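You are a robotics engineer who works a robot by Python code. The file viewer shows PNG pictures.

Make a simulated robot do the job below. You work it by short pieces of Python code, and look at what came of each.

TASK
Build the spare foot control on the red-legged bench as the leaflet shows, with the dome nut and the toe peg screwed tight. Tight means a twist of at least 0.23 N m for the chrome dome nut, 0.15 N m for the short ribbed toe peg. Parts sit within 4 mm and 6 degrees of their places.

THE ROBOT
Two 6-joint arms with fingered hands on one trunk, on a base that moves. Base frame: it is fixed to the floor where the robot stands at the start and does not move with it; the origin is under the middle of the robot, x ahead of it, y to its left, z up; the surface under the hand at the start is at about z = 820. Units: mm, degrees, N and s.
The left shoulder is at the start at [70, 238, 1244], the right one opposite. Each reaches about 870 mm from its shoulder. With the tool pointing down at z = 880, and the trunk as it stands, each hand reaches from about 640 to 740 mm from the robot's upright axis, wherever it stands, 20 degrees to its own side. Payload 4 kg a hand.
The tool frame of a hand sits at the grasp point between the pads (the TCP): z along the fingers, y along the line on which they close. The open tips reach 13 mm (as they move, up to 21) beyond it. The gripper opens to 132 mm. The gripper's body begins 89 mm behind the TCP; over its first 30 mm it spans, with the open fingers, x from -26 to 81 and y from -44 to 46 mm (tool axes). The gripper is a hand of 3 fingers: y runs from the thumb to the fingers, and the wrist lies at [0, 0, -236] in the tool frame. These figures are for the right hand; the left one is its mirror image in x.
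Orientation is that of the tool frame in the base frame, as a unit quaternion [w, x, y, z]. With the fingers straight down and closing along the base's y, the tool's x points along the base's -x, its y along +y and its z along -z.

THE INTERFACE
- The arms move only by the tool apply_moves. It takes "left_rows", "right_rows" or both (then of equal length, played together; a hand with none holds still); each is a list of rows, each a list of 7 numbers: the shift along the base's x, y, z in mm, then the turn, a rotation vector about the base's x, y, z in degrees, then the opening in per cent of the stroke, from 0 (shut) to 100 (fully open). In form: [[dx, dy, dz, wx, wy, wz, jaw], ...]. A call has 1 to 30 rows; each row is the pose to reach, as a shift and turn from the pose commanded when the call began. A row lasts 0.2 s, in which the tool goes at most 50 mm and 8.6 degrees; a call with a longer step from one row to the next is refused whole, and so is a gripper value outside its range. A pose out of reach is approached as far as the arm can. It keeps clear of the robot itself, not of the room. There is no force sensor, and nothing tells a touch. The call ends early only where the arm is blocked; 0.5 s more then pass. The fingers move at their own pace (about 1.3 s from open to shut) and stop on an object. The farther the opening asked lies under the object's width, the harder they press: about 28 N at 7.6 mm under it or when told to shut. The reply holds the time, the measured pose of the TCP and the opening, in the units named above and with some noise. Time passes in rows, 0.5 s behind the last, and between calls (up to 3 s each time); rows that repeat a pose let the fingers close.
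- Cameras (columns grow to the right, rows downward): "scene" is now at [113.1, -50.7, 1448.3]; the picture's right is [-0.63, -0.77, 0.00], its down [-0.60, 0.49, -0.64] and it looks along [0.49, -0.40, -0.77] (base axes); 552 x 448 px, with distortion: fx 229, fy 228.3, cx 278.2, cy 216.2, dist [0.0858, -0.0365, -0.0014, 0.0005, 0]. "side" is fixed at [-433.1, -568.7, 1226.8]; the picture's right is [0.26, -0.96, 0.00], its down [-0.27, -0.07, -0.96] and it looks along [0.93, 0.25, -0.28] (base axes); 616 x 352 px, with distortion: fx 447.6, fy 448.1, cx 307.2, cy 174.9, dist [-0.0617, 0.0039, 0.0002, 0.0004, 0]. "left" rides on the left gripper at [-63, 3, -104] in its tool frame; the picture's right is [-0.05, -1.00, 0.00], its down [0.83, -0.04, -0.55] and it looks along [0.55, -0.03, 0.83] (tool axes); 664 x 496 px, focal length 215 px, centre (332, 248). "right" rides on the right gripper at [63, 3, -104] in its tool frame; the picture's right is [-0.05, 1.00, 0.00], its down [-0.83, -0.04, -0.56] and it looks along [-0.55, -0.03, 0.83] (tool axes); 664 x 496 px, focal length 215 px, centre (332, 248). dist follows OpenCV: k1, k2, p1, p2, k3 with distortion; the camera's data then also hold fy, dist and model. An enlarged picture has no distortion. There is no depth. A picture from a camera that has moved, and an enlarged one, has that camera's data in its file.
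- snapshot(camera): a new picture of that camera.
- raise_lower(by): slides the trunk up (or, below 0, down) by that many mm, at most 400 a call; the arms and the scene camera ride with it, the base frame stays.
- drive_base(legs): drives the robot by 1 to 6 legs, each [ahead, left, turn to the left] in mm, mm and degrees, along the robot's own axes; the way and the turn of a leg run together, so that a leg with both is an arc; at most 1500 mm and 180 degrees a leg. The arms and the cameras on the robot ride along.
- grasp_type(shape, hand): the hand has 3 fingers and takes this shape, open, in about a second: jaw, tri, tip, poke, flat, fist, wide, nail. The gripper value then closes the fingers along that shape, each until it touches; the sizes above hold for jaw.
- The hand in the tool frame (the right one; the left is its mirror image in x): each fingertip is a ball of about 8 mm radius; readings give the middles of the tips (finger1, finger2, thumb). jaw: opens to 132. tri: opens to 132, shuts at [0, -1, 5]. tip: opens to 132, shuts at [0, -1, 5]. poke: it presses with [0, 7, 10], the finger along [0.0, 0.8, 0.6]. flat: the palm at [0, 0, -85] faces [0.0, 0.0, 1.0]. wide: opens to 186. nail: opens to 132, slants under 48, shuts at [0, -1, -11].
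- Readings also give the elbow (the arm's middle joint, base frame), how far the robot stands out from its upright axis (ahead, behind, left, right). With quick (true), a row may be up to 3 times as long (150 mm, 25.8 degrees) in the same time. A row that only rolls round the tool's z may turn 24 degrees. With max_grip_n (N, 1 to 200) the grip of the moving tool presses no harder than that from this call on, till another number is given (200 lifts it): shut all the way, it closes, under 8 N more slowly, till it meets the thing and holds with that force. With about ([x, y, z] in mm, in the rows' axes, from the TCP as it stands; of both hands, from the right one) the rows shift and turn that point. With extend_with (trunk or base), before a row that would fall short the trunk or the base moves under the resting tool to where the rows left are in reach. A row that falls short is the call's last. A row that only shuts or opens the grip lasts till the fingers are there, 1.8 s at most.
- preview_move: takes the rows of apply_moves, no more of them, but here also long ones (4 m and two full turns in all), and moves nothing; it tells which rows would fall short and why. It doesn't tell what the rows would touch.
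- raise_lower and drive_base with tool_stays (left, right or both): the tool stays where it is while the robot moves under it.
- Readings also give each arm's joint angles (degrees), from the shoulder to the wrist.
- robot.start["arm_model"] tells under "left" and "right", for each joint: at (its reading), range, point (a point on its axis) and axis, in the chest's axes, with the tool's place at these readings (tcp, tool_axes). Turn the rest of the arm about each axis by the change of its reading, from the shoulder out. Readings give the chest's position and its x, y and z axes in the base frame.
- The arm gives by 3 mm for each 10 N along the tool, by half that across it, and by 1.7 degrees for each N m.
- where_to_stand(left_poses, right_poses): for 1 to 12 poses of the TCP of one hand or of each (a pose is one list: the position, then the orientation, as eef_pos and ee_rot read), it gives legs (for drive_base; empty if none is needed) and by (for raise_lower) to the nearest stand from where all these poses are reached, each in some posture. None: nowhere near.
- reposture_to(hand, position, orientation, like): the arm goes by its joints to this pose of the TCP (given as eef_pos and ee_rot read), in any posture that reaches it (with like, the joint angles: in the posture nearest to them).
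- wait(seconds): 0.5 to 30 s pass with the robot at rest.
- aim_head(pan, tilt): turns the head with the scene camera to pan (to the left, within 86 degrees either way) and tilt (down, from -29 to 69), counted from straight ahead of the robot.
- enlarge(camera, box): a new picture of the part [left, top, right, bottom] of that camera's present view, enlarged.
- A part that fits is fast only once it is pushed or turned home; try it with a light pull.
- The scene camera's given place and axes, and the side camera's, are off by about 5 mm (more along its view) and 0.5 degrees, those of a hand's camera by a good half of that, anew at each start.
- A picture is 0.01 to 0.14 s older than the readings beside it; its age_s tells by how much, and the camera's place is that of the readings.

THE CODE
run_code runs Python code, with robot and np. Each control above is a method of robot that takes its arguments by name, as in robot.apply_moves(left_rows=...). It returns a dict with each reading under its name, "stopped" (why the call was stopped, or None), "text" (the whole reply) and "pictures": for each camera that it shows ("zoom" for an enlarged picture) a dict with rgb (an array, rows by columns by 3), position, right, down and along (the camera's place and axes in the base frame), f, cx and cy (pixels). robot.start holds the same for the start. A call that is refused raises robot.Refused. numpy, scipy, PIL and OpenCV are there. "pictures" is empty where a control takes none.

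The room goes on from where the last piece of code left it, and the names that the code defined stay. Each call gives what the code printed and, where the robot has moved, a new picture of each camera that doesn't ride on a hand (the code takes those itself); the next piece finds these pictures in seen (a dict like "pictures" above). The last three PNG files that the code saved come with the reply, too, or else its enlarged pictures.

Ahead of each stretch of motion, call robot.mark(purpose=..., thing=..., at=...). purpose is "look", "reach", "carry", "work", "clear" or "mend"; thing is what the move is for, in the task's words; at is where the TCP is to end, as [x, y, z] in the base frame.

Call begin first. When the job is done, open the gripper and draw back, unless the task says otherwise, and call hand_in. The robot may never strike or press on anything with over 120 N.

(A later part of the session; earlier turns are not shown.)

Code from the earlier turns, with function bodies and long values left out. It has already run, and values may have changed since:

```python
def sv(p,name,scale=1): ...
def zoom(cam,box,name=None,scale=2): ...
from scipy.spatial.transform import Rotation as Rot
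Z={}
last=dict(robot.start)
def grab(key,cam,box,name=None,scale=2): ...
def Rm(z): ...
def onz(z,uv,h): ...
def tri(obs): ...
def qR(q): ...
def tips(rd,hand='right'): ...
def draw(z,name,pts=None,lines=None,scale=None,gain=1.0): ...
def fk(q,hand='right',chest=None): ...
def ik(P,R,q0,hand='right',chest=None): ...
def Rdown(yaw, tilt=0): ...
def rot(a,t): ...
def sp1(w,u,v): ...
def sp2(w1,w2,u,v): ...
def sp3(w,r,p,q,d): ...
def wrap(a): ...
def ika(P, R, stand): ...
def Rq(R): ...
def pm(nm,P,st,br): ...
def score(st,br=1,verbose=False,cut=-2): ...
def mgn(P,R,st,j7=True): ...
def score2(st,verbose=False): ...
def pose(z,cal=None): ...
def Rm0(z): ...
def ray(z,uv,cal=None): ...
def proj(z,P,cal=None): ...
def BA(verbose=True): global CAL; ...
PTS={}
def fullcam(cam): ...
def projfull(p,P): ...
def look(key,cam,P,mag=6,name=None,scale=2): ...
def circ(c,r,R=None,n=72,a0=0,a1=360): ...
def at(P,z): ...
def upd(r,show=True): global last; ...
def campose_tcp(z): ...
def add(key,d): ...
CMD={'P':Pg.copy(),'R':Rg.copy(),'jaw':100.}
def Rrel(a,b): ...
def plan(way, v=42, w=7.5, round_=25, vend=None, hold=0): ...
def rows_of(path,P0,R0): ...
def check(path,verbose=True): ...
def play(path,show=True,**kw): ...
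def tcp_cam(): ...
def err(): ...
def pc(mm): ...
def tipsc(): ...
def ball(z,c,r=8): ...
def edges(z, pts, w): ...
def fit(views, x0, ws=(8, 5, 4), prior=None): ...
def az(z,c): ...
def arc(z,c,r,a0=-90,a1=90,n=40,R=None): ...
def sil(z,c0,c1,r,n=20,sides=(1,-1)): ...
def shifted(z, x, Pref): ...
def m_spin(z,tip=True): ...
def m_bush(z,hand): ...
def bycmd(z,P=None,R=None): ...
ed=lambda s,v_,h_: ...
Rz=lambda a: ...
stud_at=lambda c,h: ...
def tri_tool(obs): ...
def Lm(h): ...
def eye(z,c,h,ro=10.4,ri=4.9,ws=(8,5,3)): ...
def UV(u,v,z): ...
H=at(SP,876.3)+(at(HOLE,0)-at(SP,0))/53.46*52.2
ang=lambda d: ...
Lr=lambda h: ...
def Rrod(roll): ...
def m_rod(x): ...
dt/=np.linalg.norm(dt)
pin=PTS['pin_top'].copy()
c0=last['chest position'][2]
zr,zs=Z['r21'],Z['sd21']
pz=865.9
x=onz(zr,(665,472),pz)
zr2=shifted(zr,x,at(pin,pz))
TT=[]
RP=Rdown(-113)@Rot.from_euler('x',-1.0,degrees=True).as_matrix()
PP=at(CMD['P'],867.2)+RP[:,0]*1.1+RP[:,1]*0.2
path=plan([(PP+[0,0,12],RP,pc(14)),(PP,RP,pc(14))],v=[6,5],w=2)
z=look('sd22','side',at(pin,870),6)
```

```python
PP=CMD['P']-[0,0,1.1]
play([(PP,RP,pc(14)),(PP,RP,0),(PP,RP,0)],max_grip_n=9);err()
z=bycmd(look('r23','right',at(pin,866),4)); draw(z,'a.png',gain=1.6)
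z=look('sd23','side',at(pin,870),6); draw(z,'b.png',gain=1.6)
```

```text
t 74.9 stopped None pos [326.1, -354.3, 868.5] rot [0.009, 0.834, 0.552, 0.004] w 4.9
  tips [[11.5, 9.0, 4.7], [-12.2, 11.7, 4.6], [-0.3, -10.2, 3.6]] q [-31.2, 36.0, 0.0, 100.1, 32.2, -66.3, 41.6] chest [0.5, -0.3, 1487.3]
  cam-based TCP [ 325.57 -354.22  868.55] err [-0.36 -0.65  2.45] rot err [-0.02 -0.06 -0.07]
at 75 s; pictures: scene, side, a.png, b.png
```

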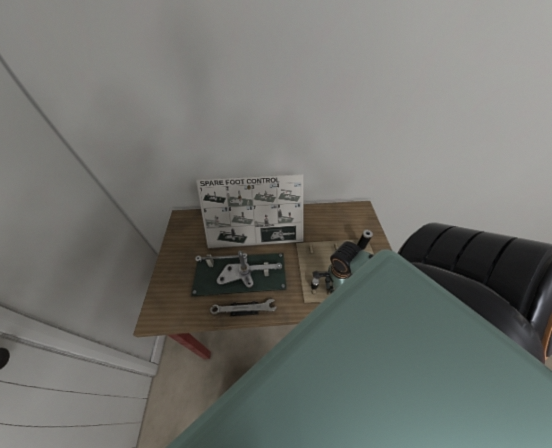

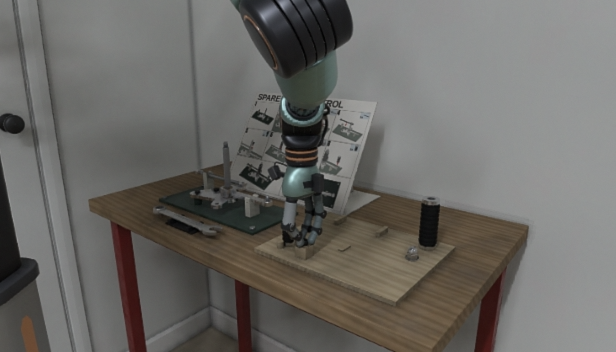

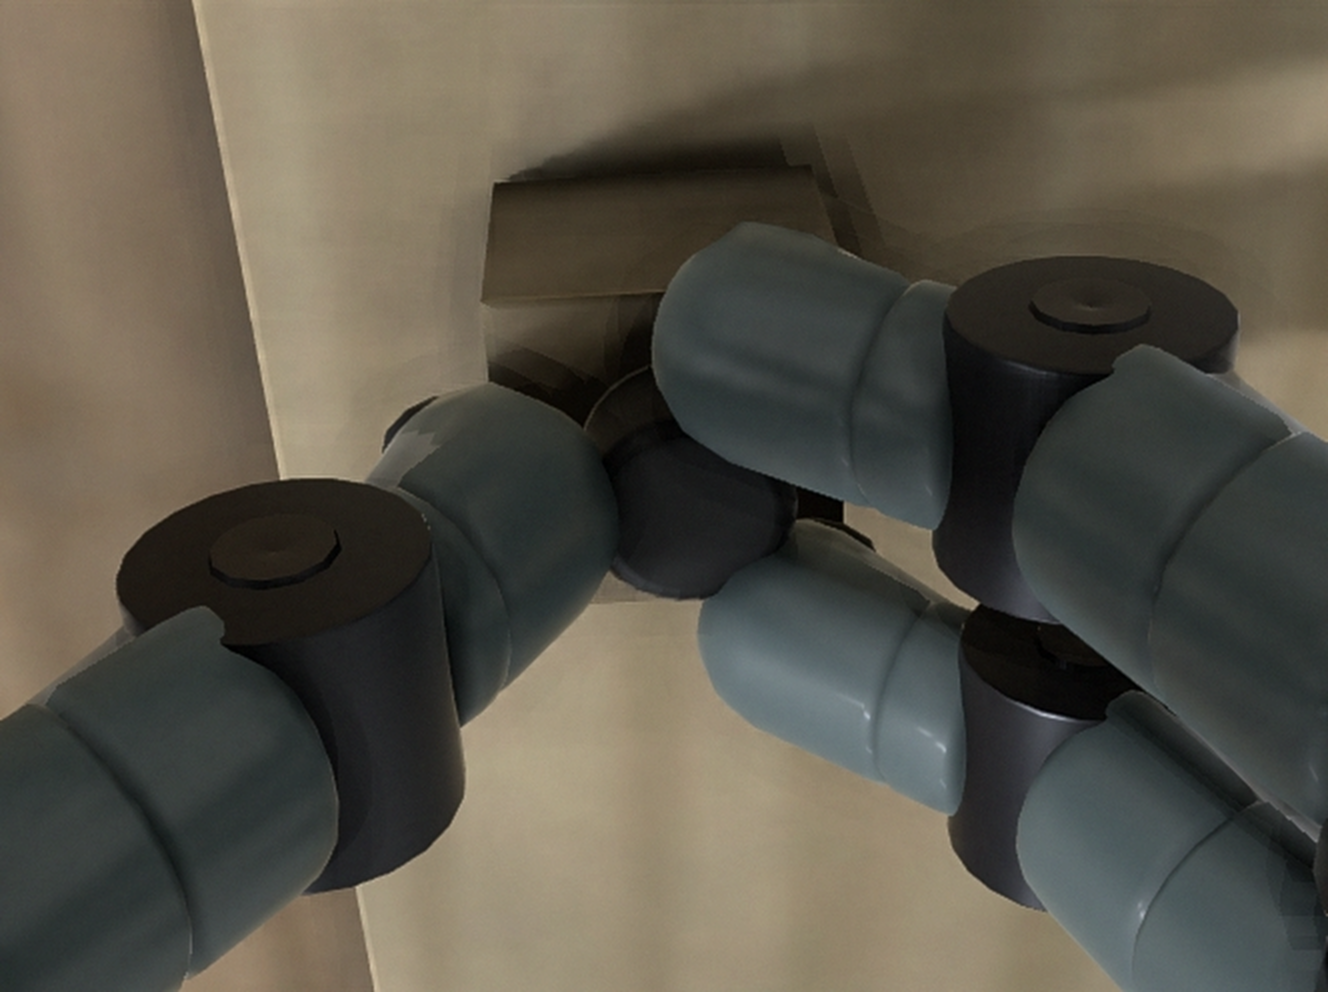

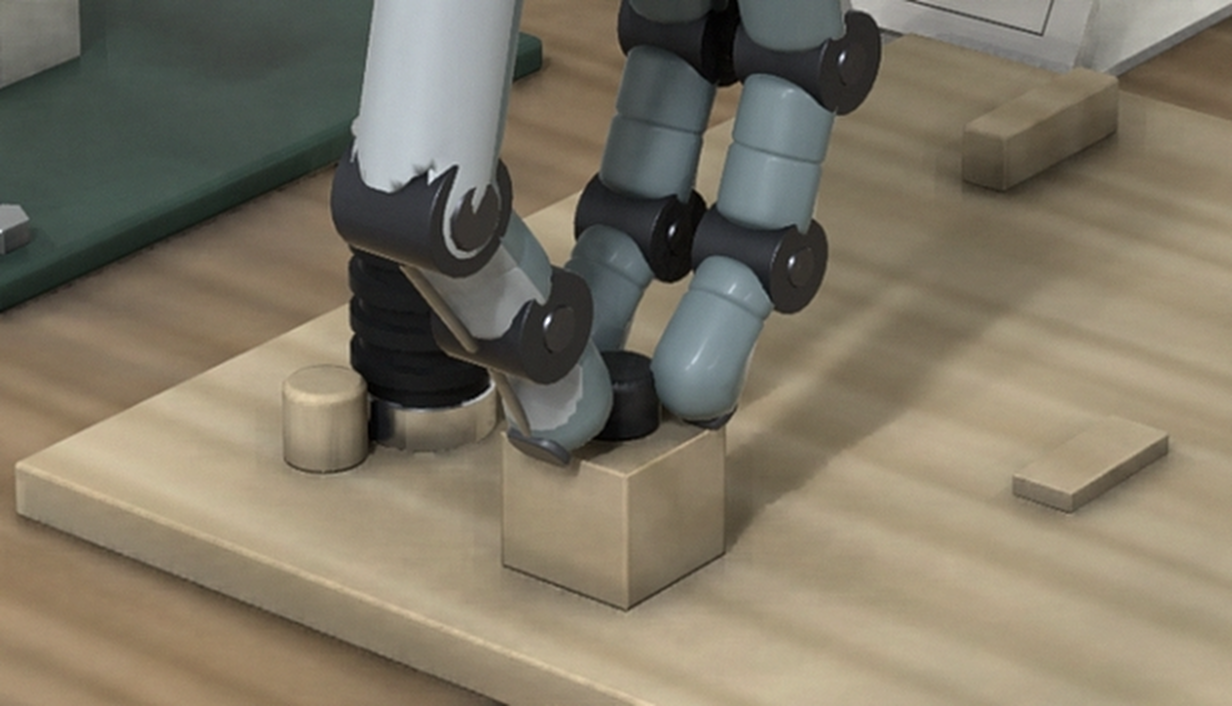

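```python
robot.mark(purpose='carry',thing='pin',at=(H+[0,0,20]).tolist())
path=plan([(PP+[0,0,9],RP)],v=3);check(path)
play(path);err()
z=bycmd(look('r24','right',at(pin,873),4)); draw(z,'a.png',gain=1.6)
z=look('sd24','side',at(pin,870),6); draw(z,'b.png',gain=1.6)
```

```text
rows 5 worst margin (34.5, 4, array([-31.54,  36.89,   0.  , 101.31,  32.88, -67.05,  42.42])) end q [-31.54  36.89   0.   101.31  32.88 -67.05  42.42] max step 0.6
t 76.2 stopped None pos [325.9, -354.6, 875.6] rot [0.008, 0.834, 0.552, 0.004] w 4.5
  tips [[12.1, 9.1, 3.5], [-12.2, 11.7, 4.6], [-0.3, -10.2, 3.6]] q [-32.1, 37.5, 0.0, 101.8, 33.1, -66.7, 43.0] chest [0.8, -0.5, 1487.3]
  cam-based TCP [ 324.88 -354.36  876.75] err [-1.04 -0.79  1.65] rot err [-0.04  0.1  -0.05]
at 76 s; pictures: scene, side, a.png, b.png
```

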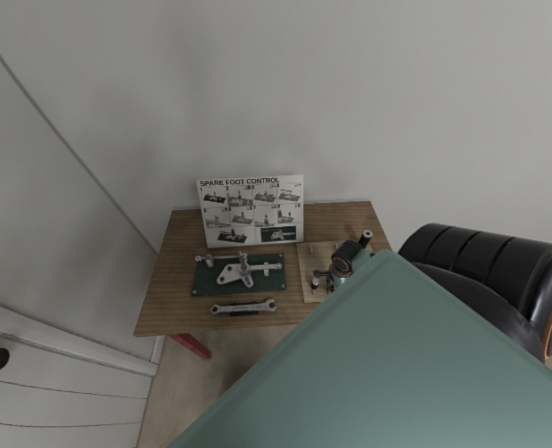

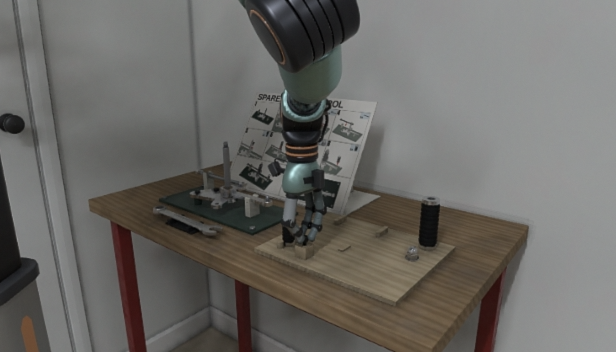

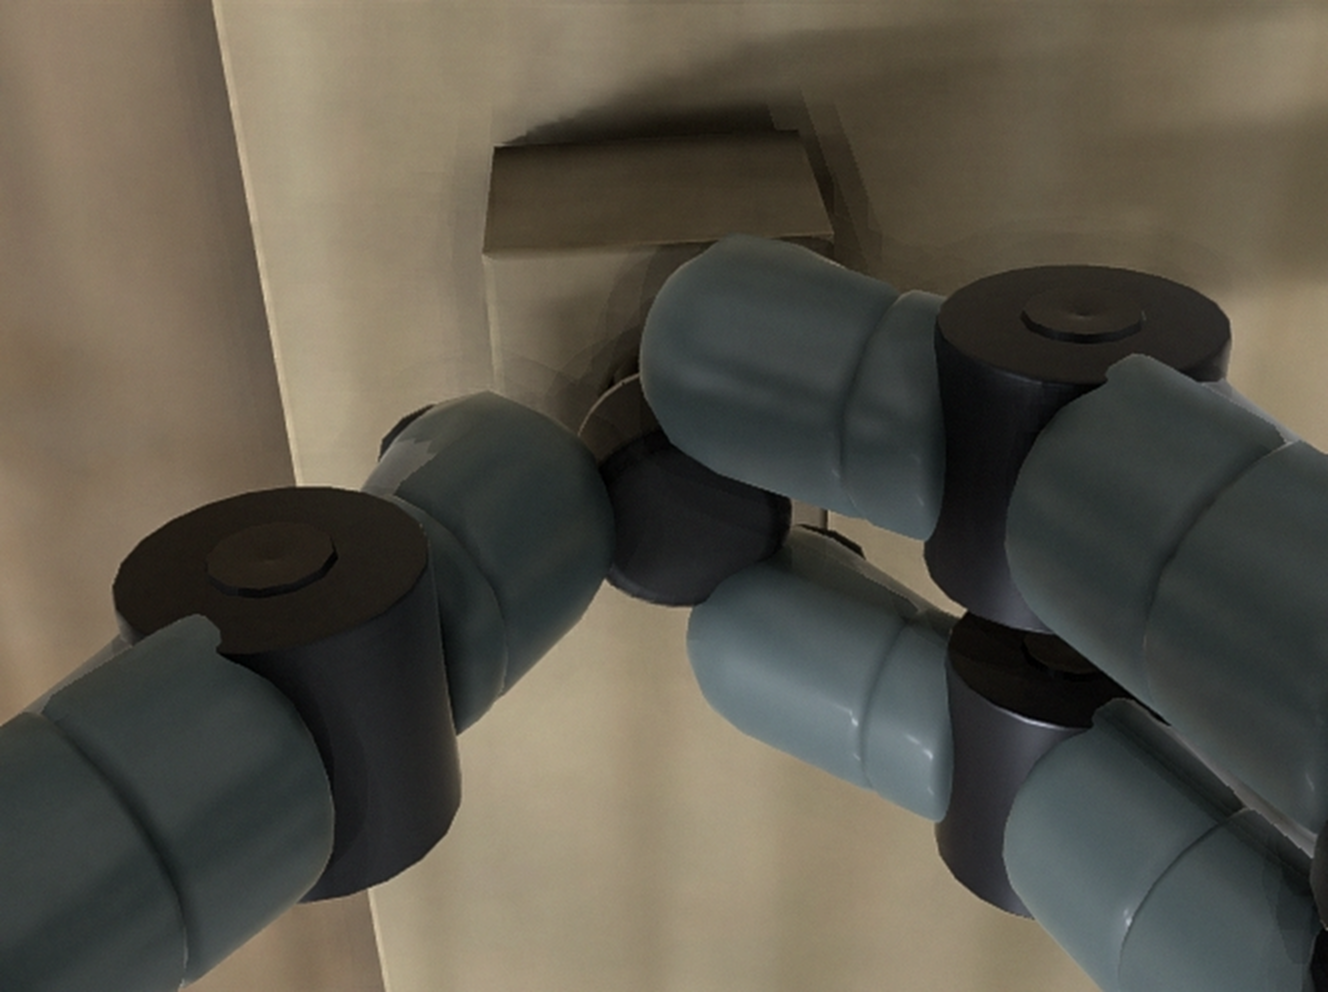

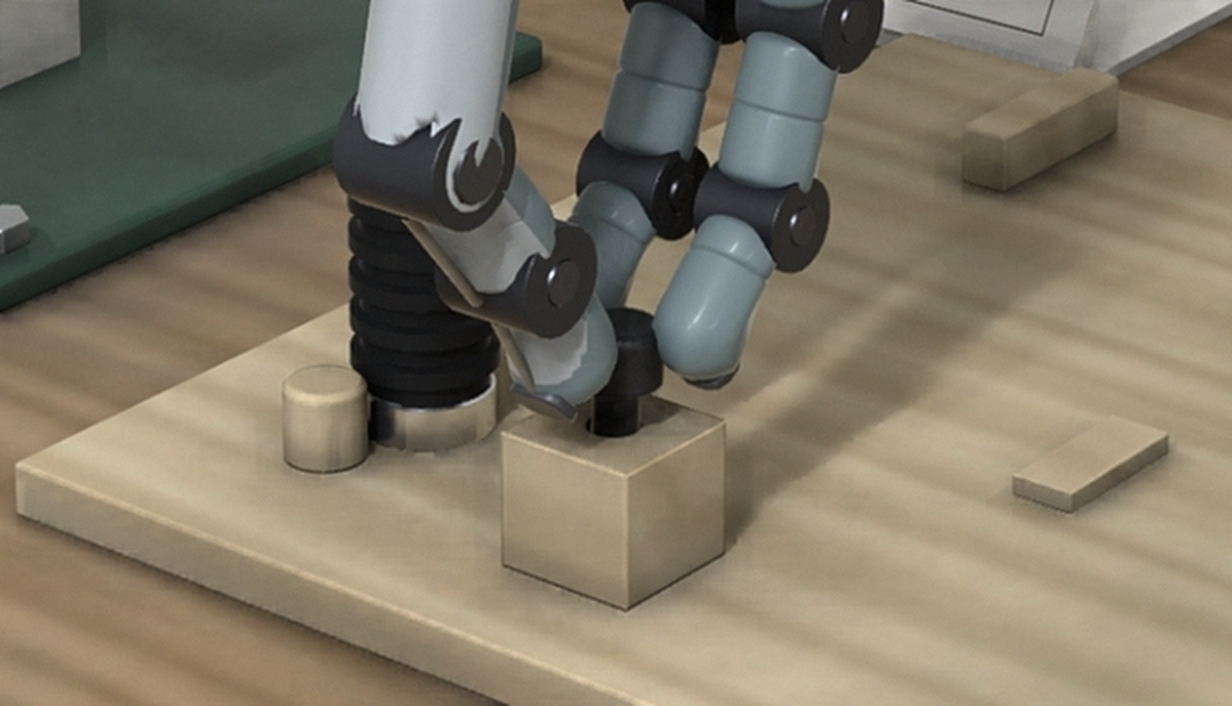

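```python
z=Z['r24'];pt=onz(z,(685,515),873.7);pt_tool=CMD['R'].T@(pt-CMD['P']);print(pt_tool)
RQ=Rz(-65)@RP
EYE=at(H,884.2)
Ppre=EYE+[0,0,10+22+7]-RQ@pt_tool;print(Ppre)
P0=CMD['P'].copy()
path=plan([(P0+[0,0,22],RP),(P0+[8,6,60],Rz(-4)@RP),(UV(0,575,950),Rz(-50)@RP),(UV(85,602,940),RQ),(Ppre+[2,-2,8],RQ),(Ppre,RQ)],v=[7,24,40,34,20,7],w=7.5,hold=1);check(path)
play(path);err()
L_=[circ(EYE,10.2),circ(EYE,5),circ(EYE+[0,0,39],7.5),circ(EYE+[0,0,29],7.5)]
z=bycmd(look('r25','right',EYE+[0,0,18],3)); draw(z,'a.png',lines=L_,gain=1.6)
z=look('sd25','side',EYE+[0,0,18],6); draw(z,'b.png',lines=L_,gain=1.6)
z=look('sc25','scene',EYE+[0,0,18],6); draw(z,'c.png',lines=L_,gain=1.6)
```

```text
[-0.42  4.52  1.48]
[ 590.79 -113.31  924.6 ]
rows 20 worst margin (20.0, 10, array([  3.99,  16.84,   0.  ,  91.16,  15.91, -94.97,  78.12])) end q [ 27.5   -1.09   0.    57.52  -1.93 -85.28 100.52] max step 7.9
t 80.7 stopped None pos [592.2, -113.8, 925.5] rot [0.009, 1.0, 0.018, -0.004] w 4.5
  tips [[12.1, 9.1, 3.5], [-12.2, 11.7, 4.6], [-0.3, -10.2, 3.6]] q [27.0, -0.9, 0.0, 58.7, -1.6, -86.1, 100.4] chest [3.1, 1.3, 1487.5]
  cam-based TCP [ 589.84 -113.57  926.34] err [-0.94 -0.26  1.73] rot err [ 0.1   0.25 -0.16]
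at 81 s; pictures: scene, side, a.png, b.png, c.png
```

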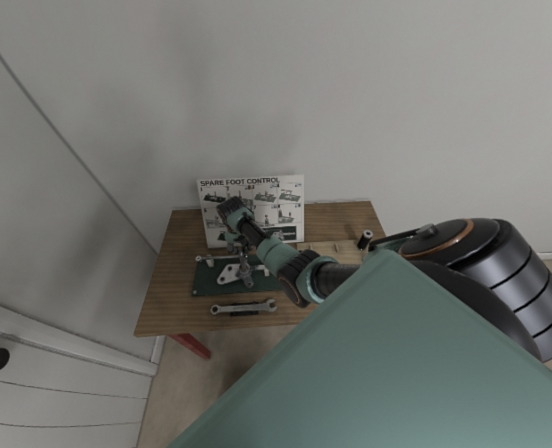

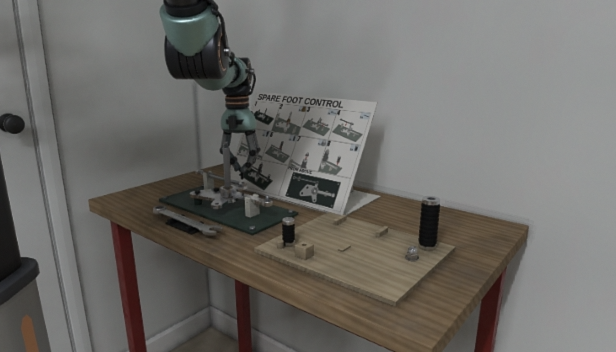

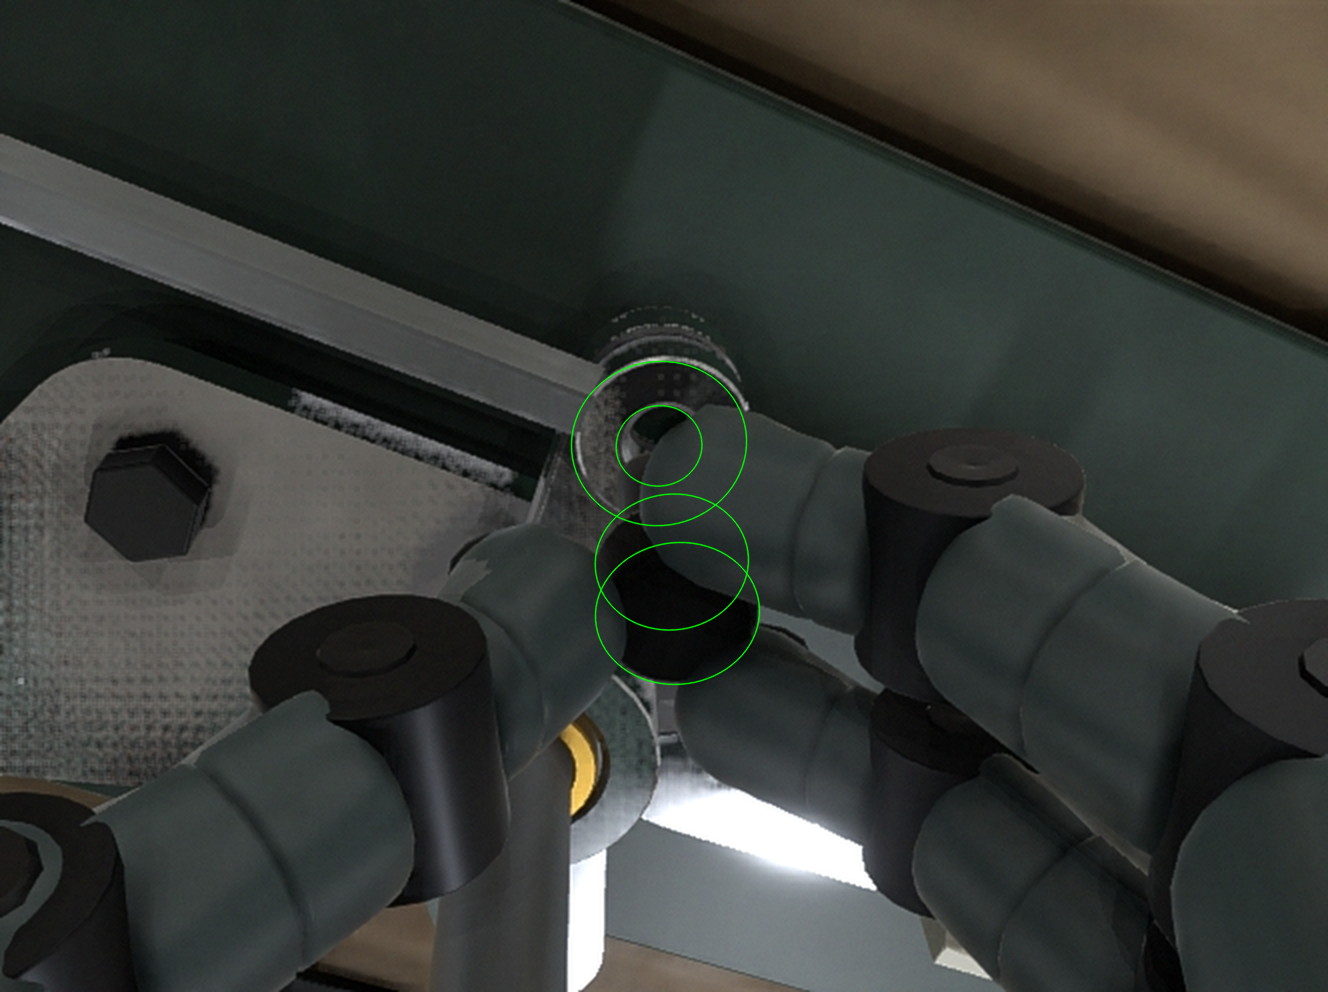

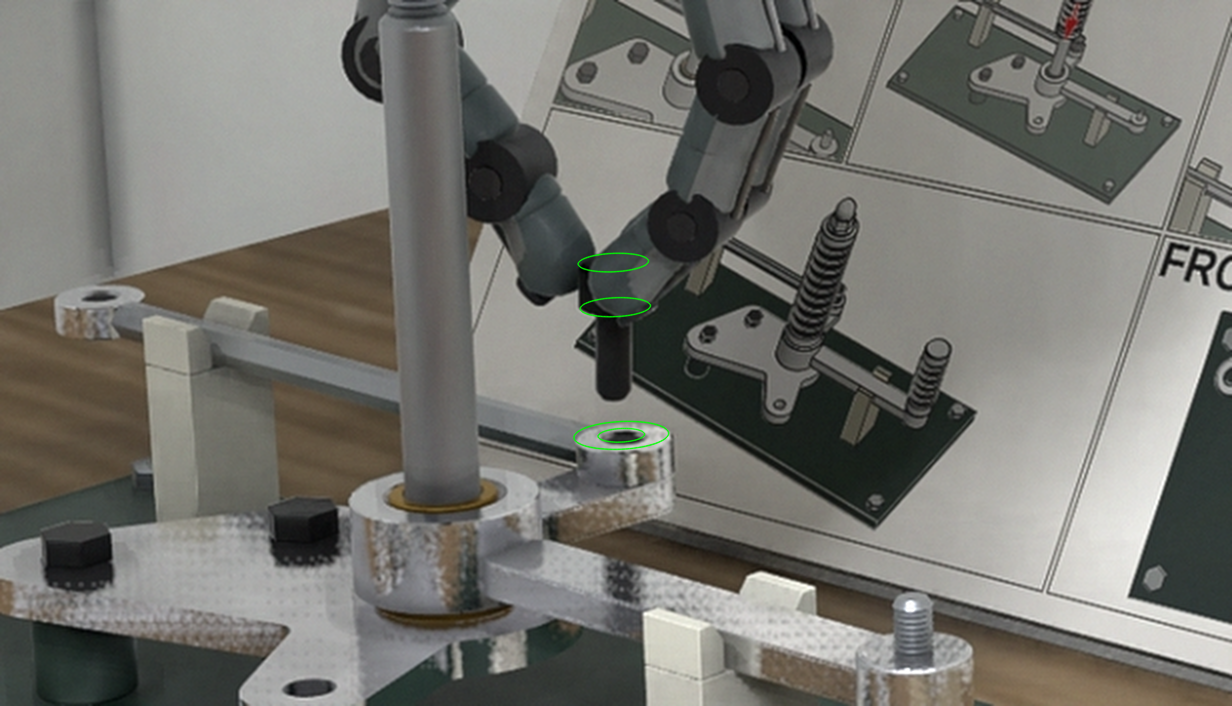

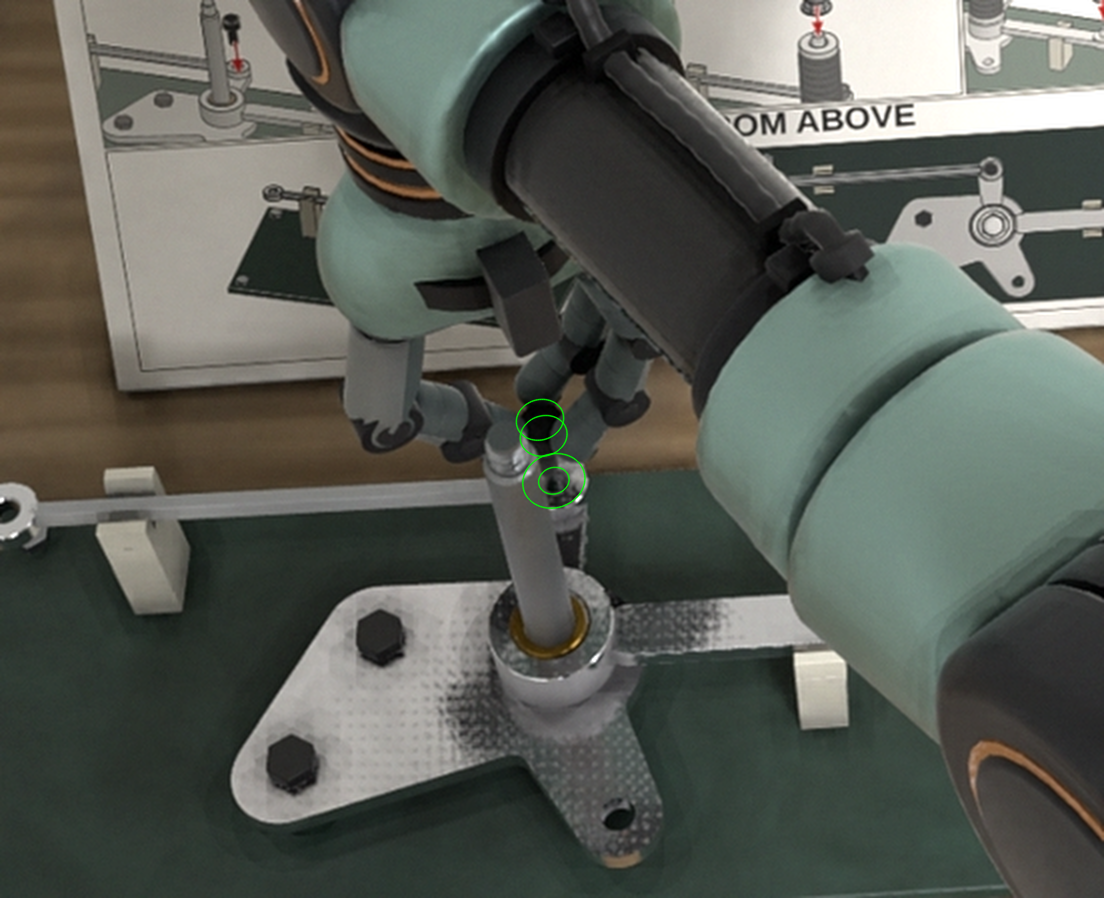

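```python
def crop(z,P,half,name,mag,lines=(),gamma=0.6):
    # magnified crop around a 3D point, kept as a picture of its own
    s=z['scale'];uv=(proj(z,P)+.5)/s-.5;l,t=int(round(uv[0]))-half,int(round(uv[1]))-half;l=max(l,0);t=max(t,0)
    c=dict(z);c.pop('_im',None);c['rgb']=np.asarray(z['rgb'])[t:t+2*half,l:l+2*half];c['cx']=z['cx']-l;c['cy']=z['cy']-t;c['scale']=mag
    if name:
        d=dict(c);d['rgb']=(255*(c['rgb']/255.)**gamma);draw(d,name,lines=list(lines))
    return c
z=bycmd(look('r25b','right',EYE+[0,0,14],6));Z['r25c']=crop(z,EYE+[0,0,14],240,'a.png',2,gamma=0.5)
Z['sd25c']=crop(Z['sd25'],EYE+[0,0,16],70,'b.png',7)
Z['sc25c']=crop(Z['sc25'],EYE+[0,0,16],45,'c.png',10)
```

```text
at 81 s; pictures: a.png, b.png, c.png
```

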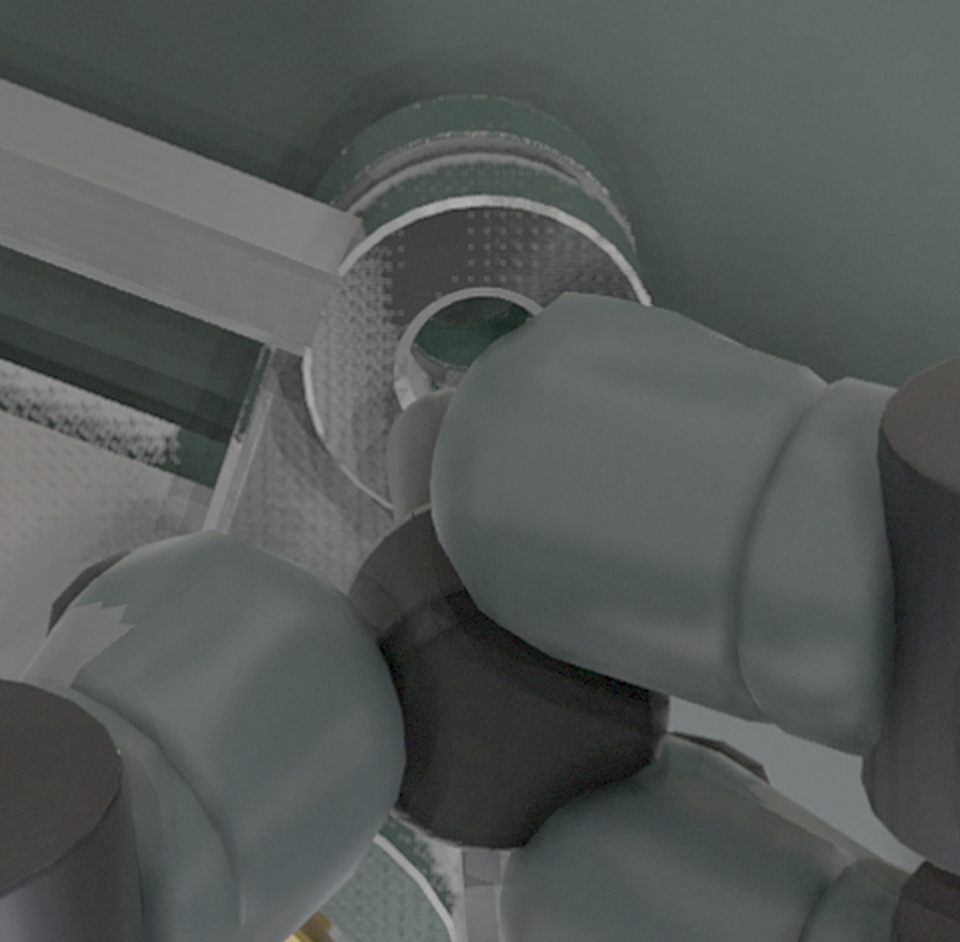

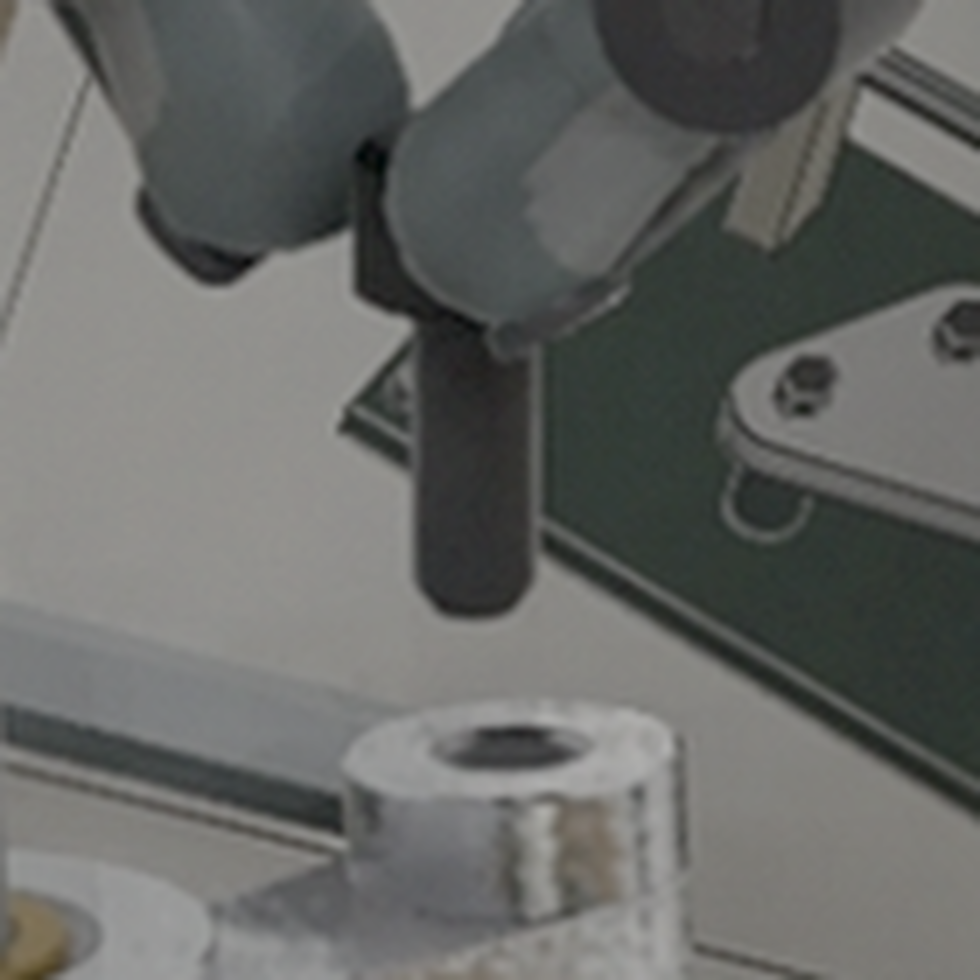

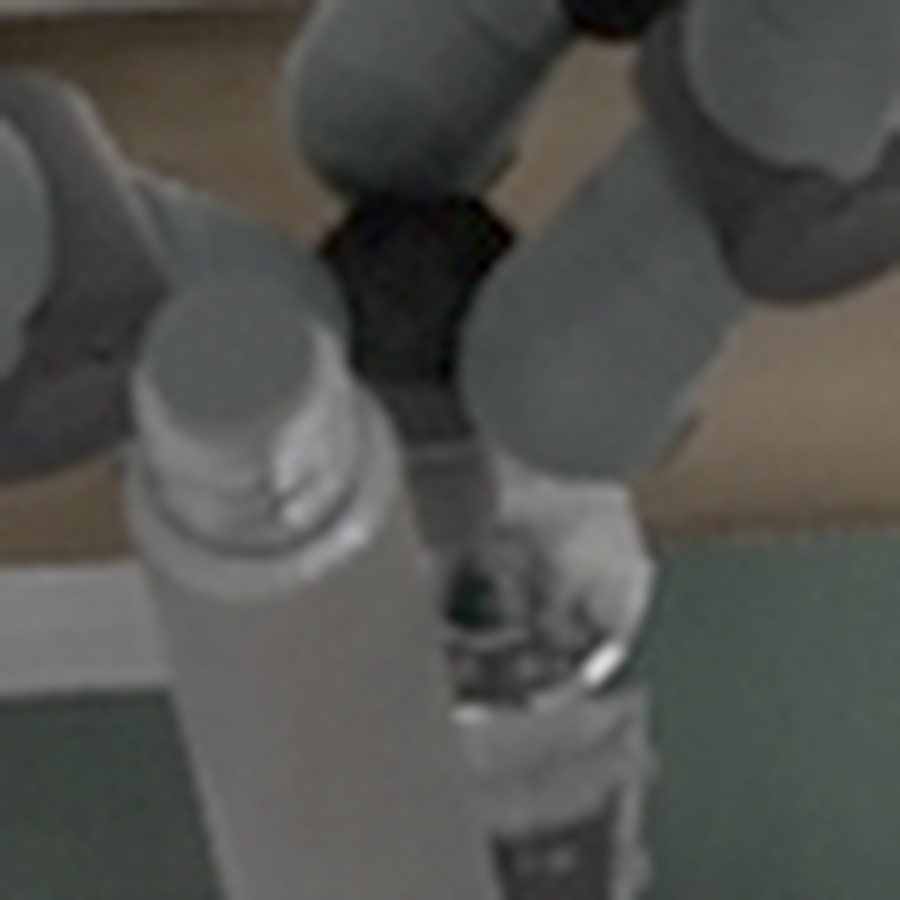

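```python
zr,zs=Z['r25c'],Z['sd25c']
def azt(z,c,r,a0,a1,R=None,n=30): return arc(z,c,r,a0,a1,n,R)
x0=onz(zr,(481,367),EYE[2])
xr,e=fit([(zr,lambda x:[azt(zr,[*x,EYE[2]-.4],10.2,-60,110),azt(zr,[*x,EYE[2]],5,-30,100)])],x0[:2],ws=(8,5));print(xr-EYE[:2],e)
zr2=shifted(zr,[*xr,EYE[2]],EYE)
o,d=ray(zs,(513,747));xs=o+d*(d@(EYE-o));zs2=shifted(zs,xs,EYE);print(xs-EYE)
tip,e=tri([(zr2,(455,452)),(zs2,(476,586))]);print('tip+1.3',tip-EYE,e)
top,e=tri([(zr2,(508,708)),(zs2,(478,142))]);print('top',top-EYE,e)
def m_pin(z,hand):
    def m(x):
        R=Rot.from_rotvec(np.radians([x[3],x[4],0])).as_matrix();c=np.array(x[:3]);up=R[:,2]
        if hand: return [azt(z,c+up*1.3,3.75,5,85,R),azt(z,c+up*20.7,7.5,30,65,R),azt(z,c+up*29.6,7.4,140,190,R),azt(z,c+up*29.6,7.4,255,280,R)]+sil(z,c+up*2,c+up*7,3.75,sides=(1,))
        return sil(z,c+up*3,c+up*15,3.75)+[azt(z,c,2.5,-60,60,R)]+sil(z,c+up*21.5,c+up*28,7.5,sides=(-1,))
    return m
up=(top-tip)/np.linalg.norm(top-tip);x0=[*(tip-up*1.3),-np.degrees(up[1]),np.degrees(up[0])];print(np.array(x0))
xp,e=fit([(zr2,m_pin(zr2,1)),(zs2,m_pin(zs2,0))],x0,ws=(8,6,4),prior=[3,3,3,9,9]);print(xp[:3]-EYE,xp[3:],e)
d=dict(zr2);d['rgb']=255*(zr2['rgb']/255.)**.5;draw(d,'a.png',lines=m_pin(zr2,1)(xp)+[circ(EYE,5),circ(EYE-[0,0,.4],10.2)])
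draw(zs2,'b.png',lines=m_pin(zs2,0)(xp)+[circ(EYE,5),circ(EYE,10.2)],gain=1.5)
```

```text
[ 0.37 -0.69] 0.41168827649350515
[ 0.14 -0.71 -0.51]
tip+1.3 [-0.36  1.85 10.43] [0.02 0.02]
top [ 0.05  0.53 38.99] [0.04 0.04]
[ 590.15 -115.96  893.33    2.63    0.81]
[-0.35  2.04  9.17] [ 2.91 -0.02] 0.5212133764965656
at 81 s; pictures: a.png, b.png
```

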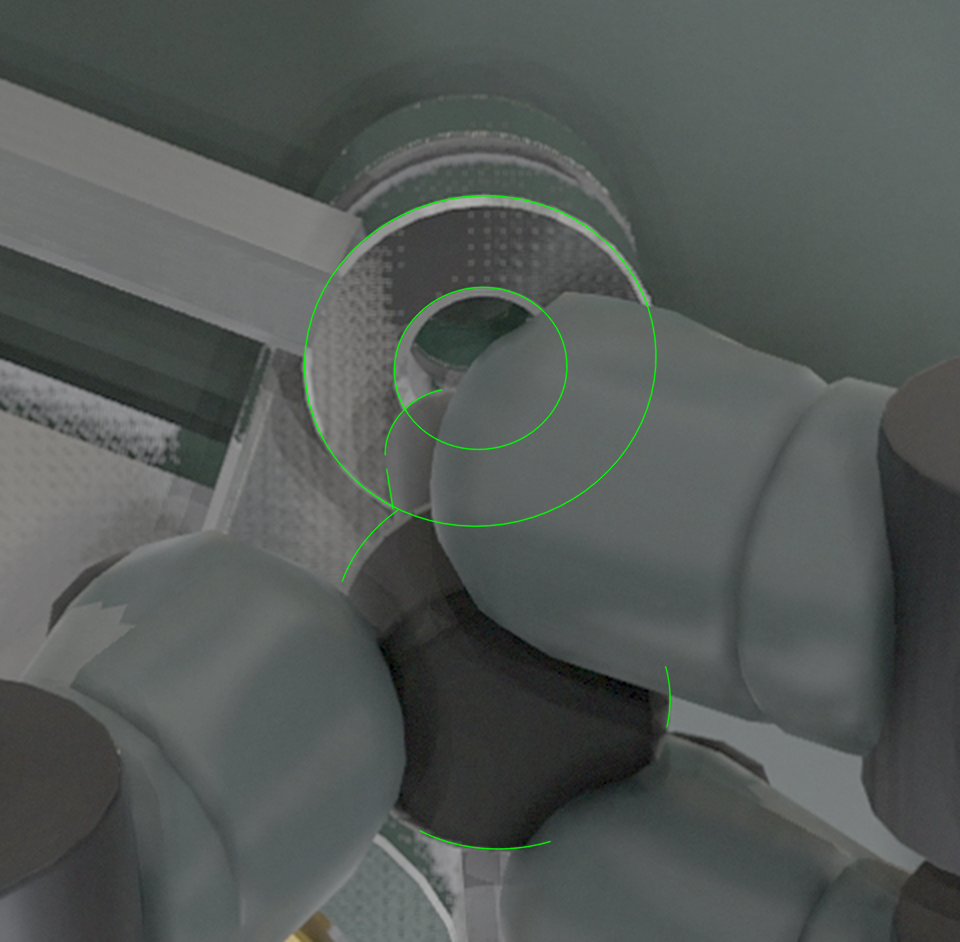

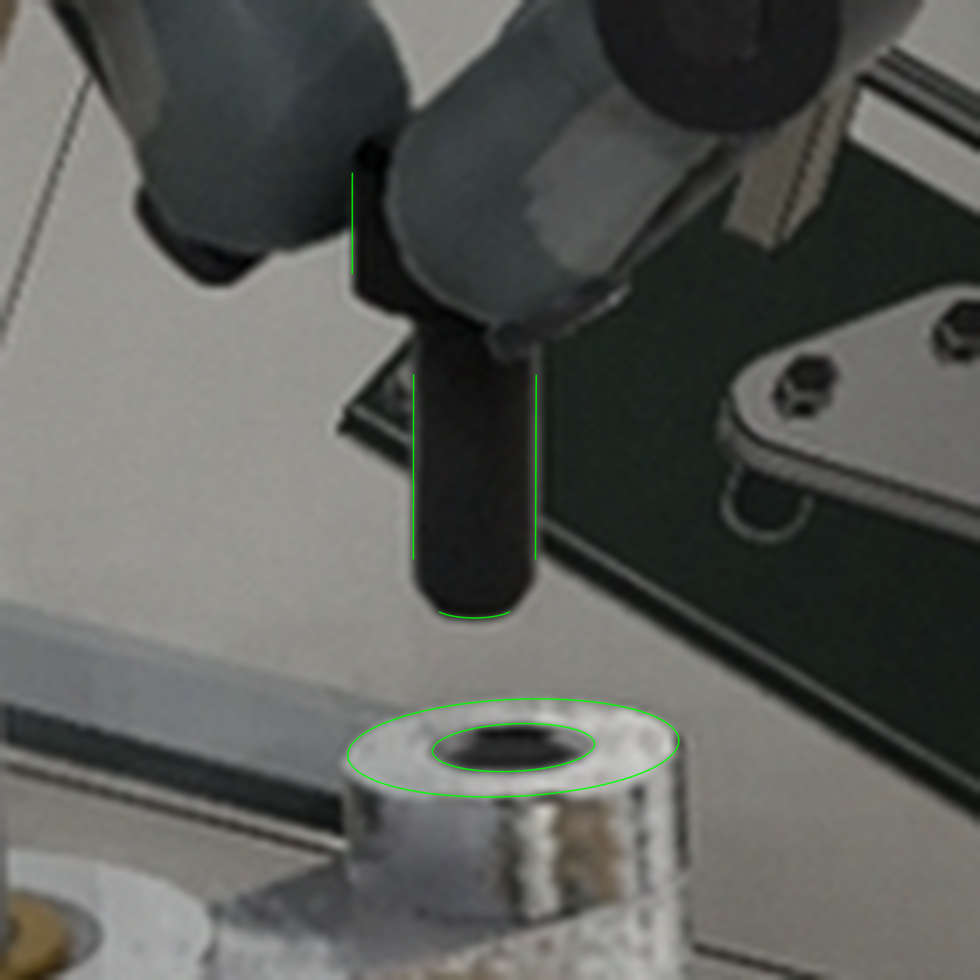

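```python
tipP=EYE+np.array([-0.35,1.97,9.15]);Rb=Rot.from_rotvec(np.radians([2.8,0.3,0])).as_matrix()
R1=Rb.T@CMD['R'];off=Rb.T@(CMD['P']-tipP);E2=EYE+[0.25,0.1,0]
path=plan([(E2+[0,0,4]+off,R1),(E2+[0,0,-18.7]+off,R1)],v=[3,3.2],w=1.5);check(path)
play(path);err()
z=bycmd(look('r26','right',EYE+[0,0,8],4)); draw(z,'a.png',gain=2)
z=look('sd26','side',EYE+[0,0,8],6); crop(z,EYE+[0,0,3],80,'b.png',6,lines=[circ(EYE,10.2)])
```

```text
rows 11 worst margin (20.9, 5, array([ 28.11,  -2.11,   0.  ,  53.58,  -5.67, -82.33, 101.65])) end q [ 29.01  -2.06   0.    49.75  -5.64 -79.43 101.93] max step 1.5
t 83.1 stopped None pos [590.8, -114.8, 897.0] rot [0.032, 0.999, 0.018, 0.004] w 4.0
  tips [[11.7, 7.4, 4.4], [-12.6, 9.8, 3.9], [-0.1, -10.9, 3.8]] q [28.6, -2.0, 0.0, 51.0, -5.4, -80.0, 101.8] chest [3.2, 1.3, 1487.5]
  cam-based TCP [ 590.3  -114.53  897.61] err [-0.92 -0.87  1.02] rot err [ 0.15  0.02 -0.12]
at 83 s; pictures: scene, side, a.png, b.png
```

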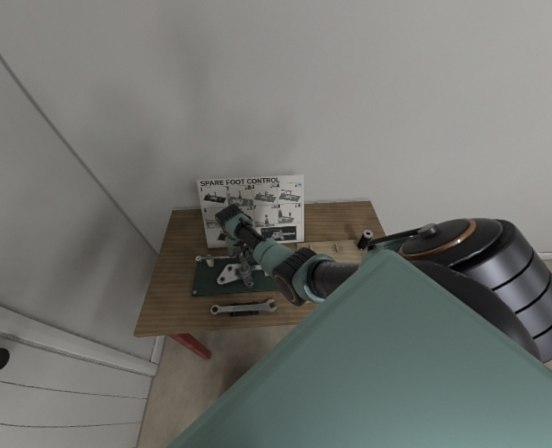

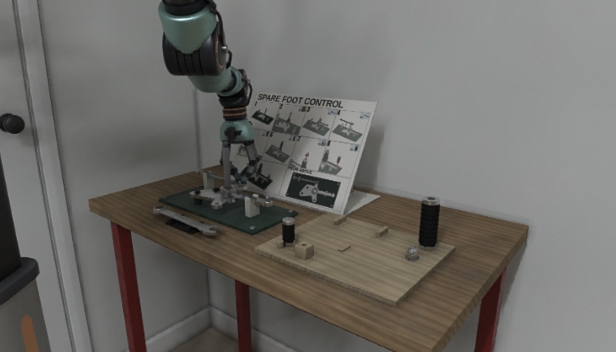

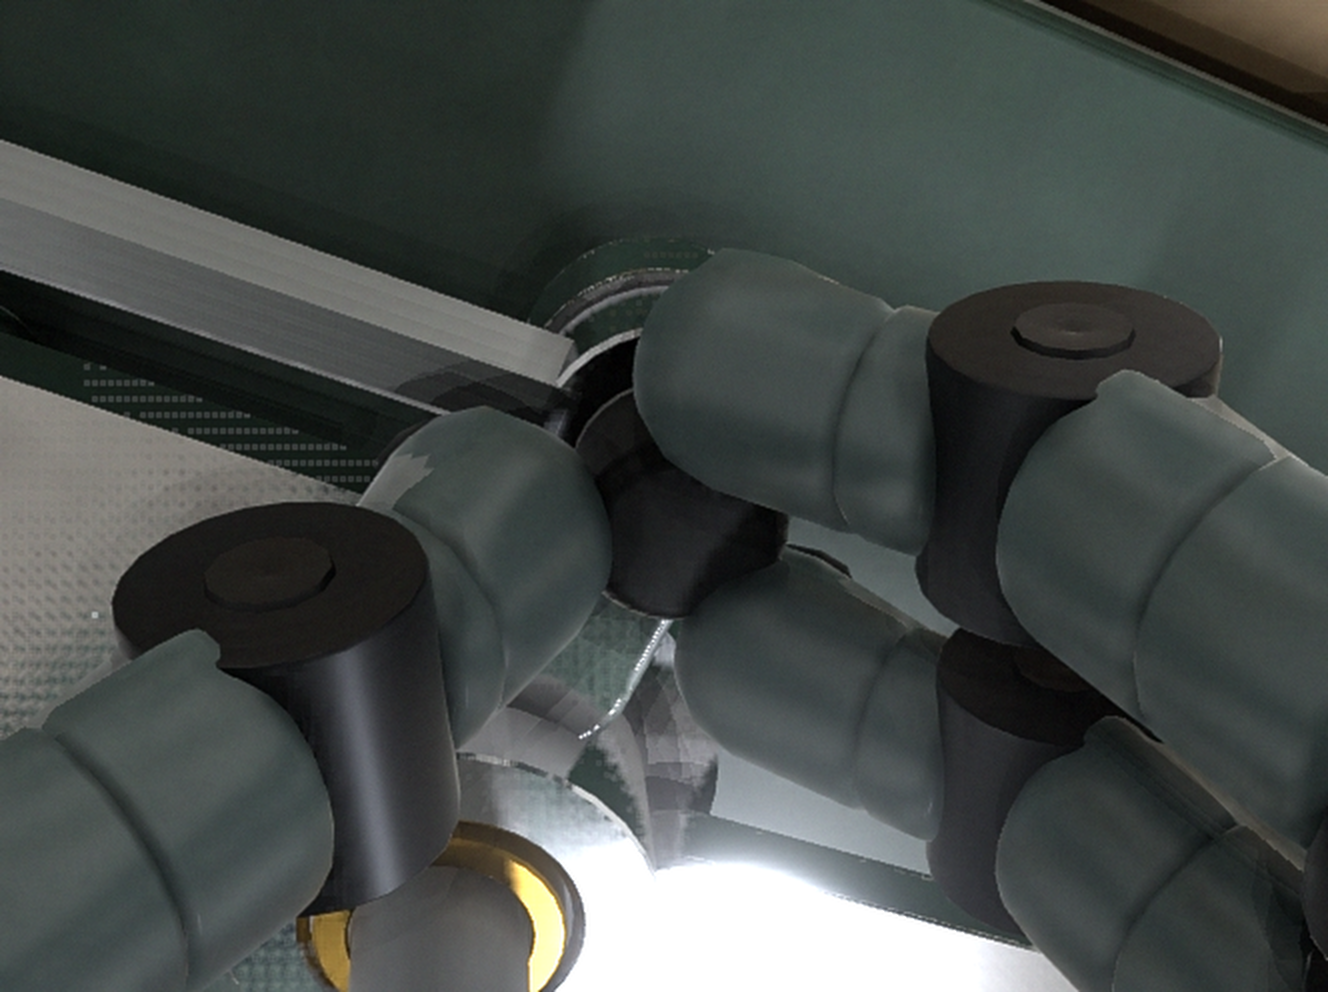

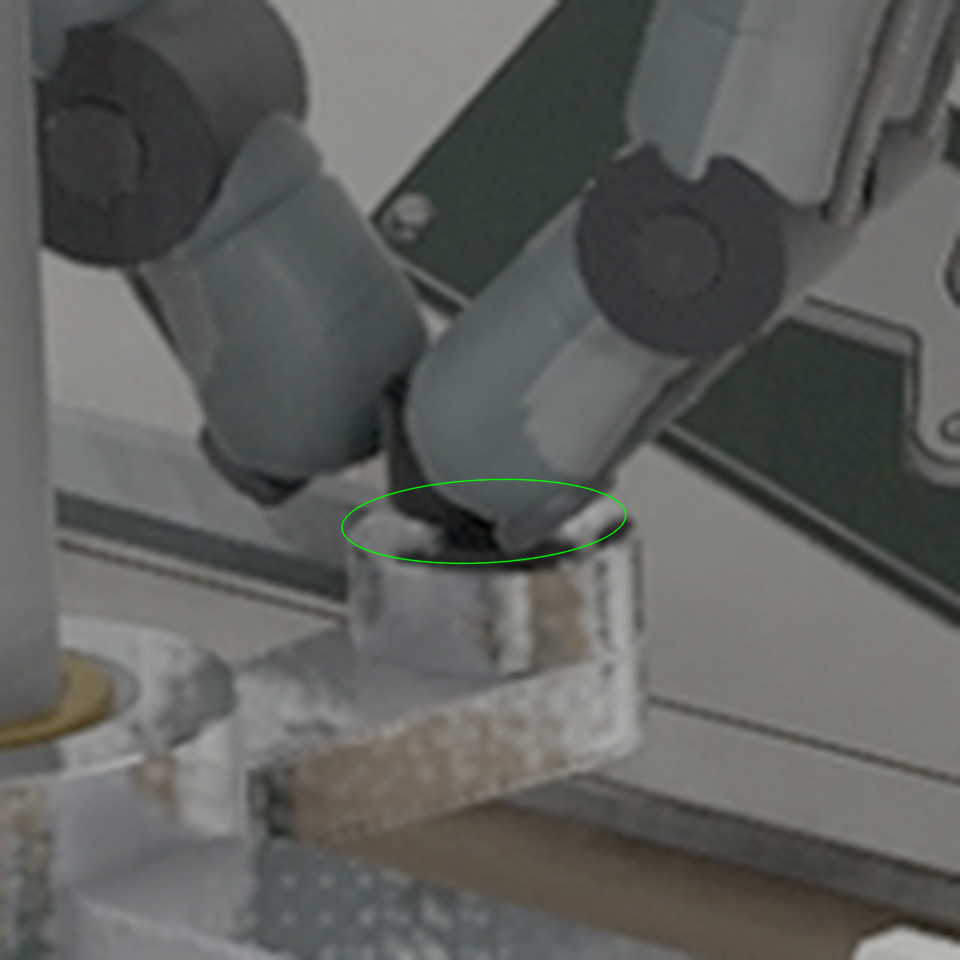

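```python
P0=CMD['P']-[0,0,3.0];R_=CMD['R'].copy()
robot.mark(purpose='work',thing='pin',at=P0.tolist())
play([(P0+[0,0,1.5],R_,0),(P0,R_,0),(P0,R_,0)],show=False)
robot.mark(purpose='clear',thing='pin',at=(P0+[0,-3,50]).tolist())
play([(P0+[0,0,1],R_,pc(8)),(P0+[0,0,1],R_,pc(22))],show=False)
peg=PTS['peg_top'].copy();print(peg)
RF=Rdown(-23)@Rot.from_euler('x',-1.0,degrees=True).as_matrix()
PF=at(peg,peg[2]-63)-RF[:,1]*1.0
robot.mark(purpose='reach',thing='footpeg',at=PF.tolist())
path=plan([(P0+[0,-1,22],R_),(UV(85,596,950),Rdown(-175)),(UV(-20,596,975),Rdown(-150)),(UV(-220,618,985),Rdown(-75),pc(50)),(at(PF,982),RF,pc(58)),(at(PF,964),RF)],v=[12,28,40,42,35,12],w=8.2);check(path)
play(path);err()
L_=[circ(peg,17.5),circ(peg,8.5),circ(at(peg,832),17.5)]
z=bycmd(look('r27','right',at(peg,915),2.2)); draw(z,'a.png',lines=L_,gain=1.4)
z=look('sd27','side',at(peg,920),4); draw(z,'b.png',list(tipsc()),lines=L_,gain=1.4)
z=look('sd27b','side',EYE+dt*30,6); draw(z,'c.png',lines=[circ(EYE+[0,0,10],7.5),circ(EYE,10.2)],gain=1.6)
```

```text
[ 430.1  -587.06  936.51]
rows 26 worst margin (17.6, 7, array([ 11.32,  19.22,   0.  ,  85.82,  19.02, -97.44,  69.11])) end q [-19.02  65.19   0.    66.4   75.91 -62.67 -79.78] max step 11.9
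t 91.1 stopped None pos [430.2, -588.2, 963.4] rot [0.002, 0.198, 0.98, 0.009] w 56.6
  tips [[12.0, 36.5, 6.1], [-11.4, 37.0, 4.5], [0.1, -38.0, 4.2]] q [-19.4, 65.7, 0.0, 66.7, 76.6, -62.4, -79.7] chest [2.2, -1.7, 1486.4]
  cam-based TCP [ 428.57 -589.56  965.5 ] err [-1.13 -1.59  1.5 ] rot err [ 0.09 -0.07  0.06]
at 91 s; pictures: scene, side, a.png, b.png, c.png
```

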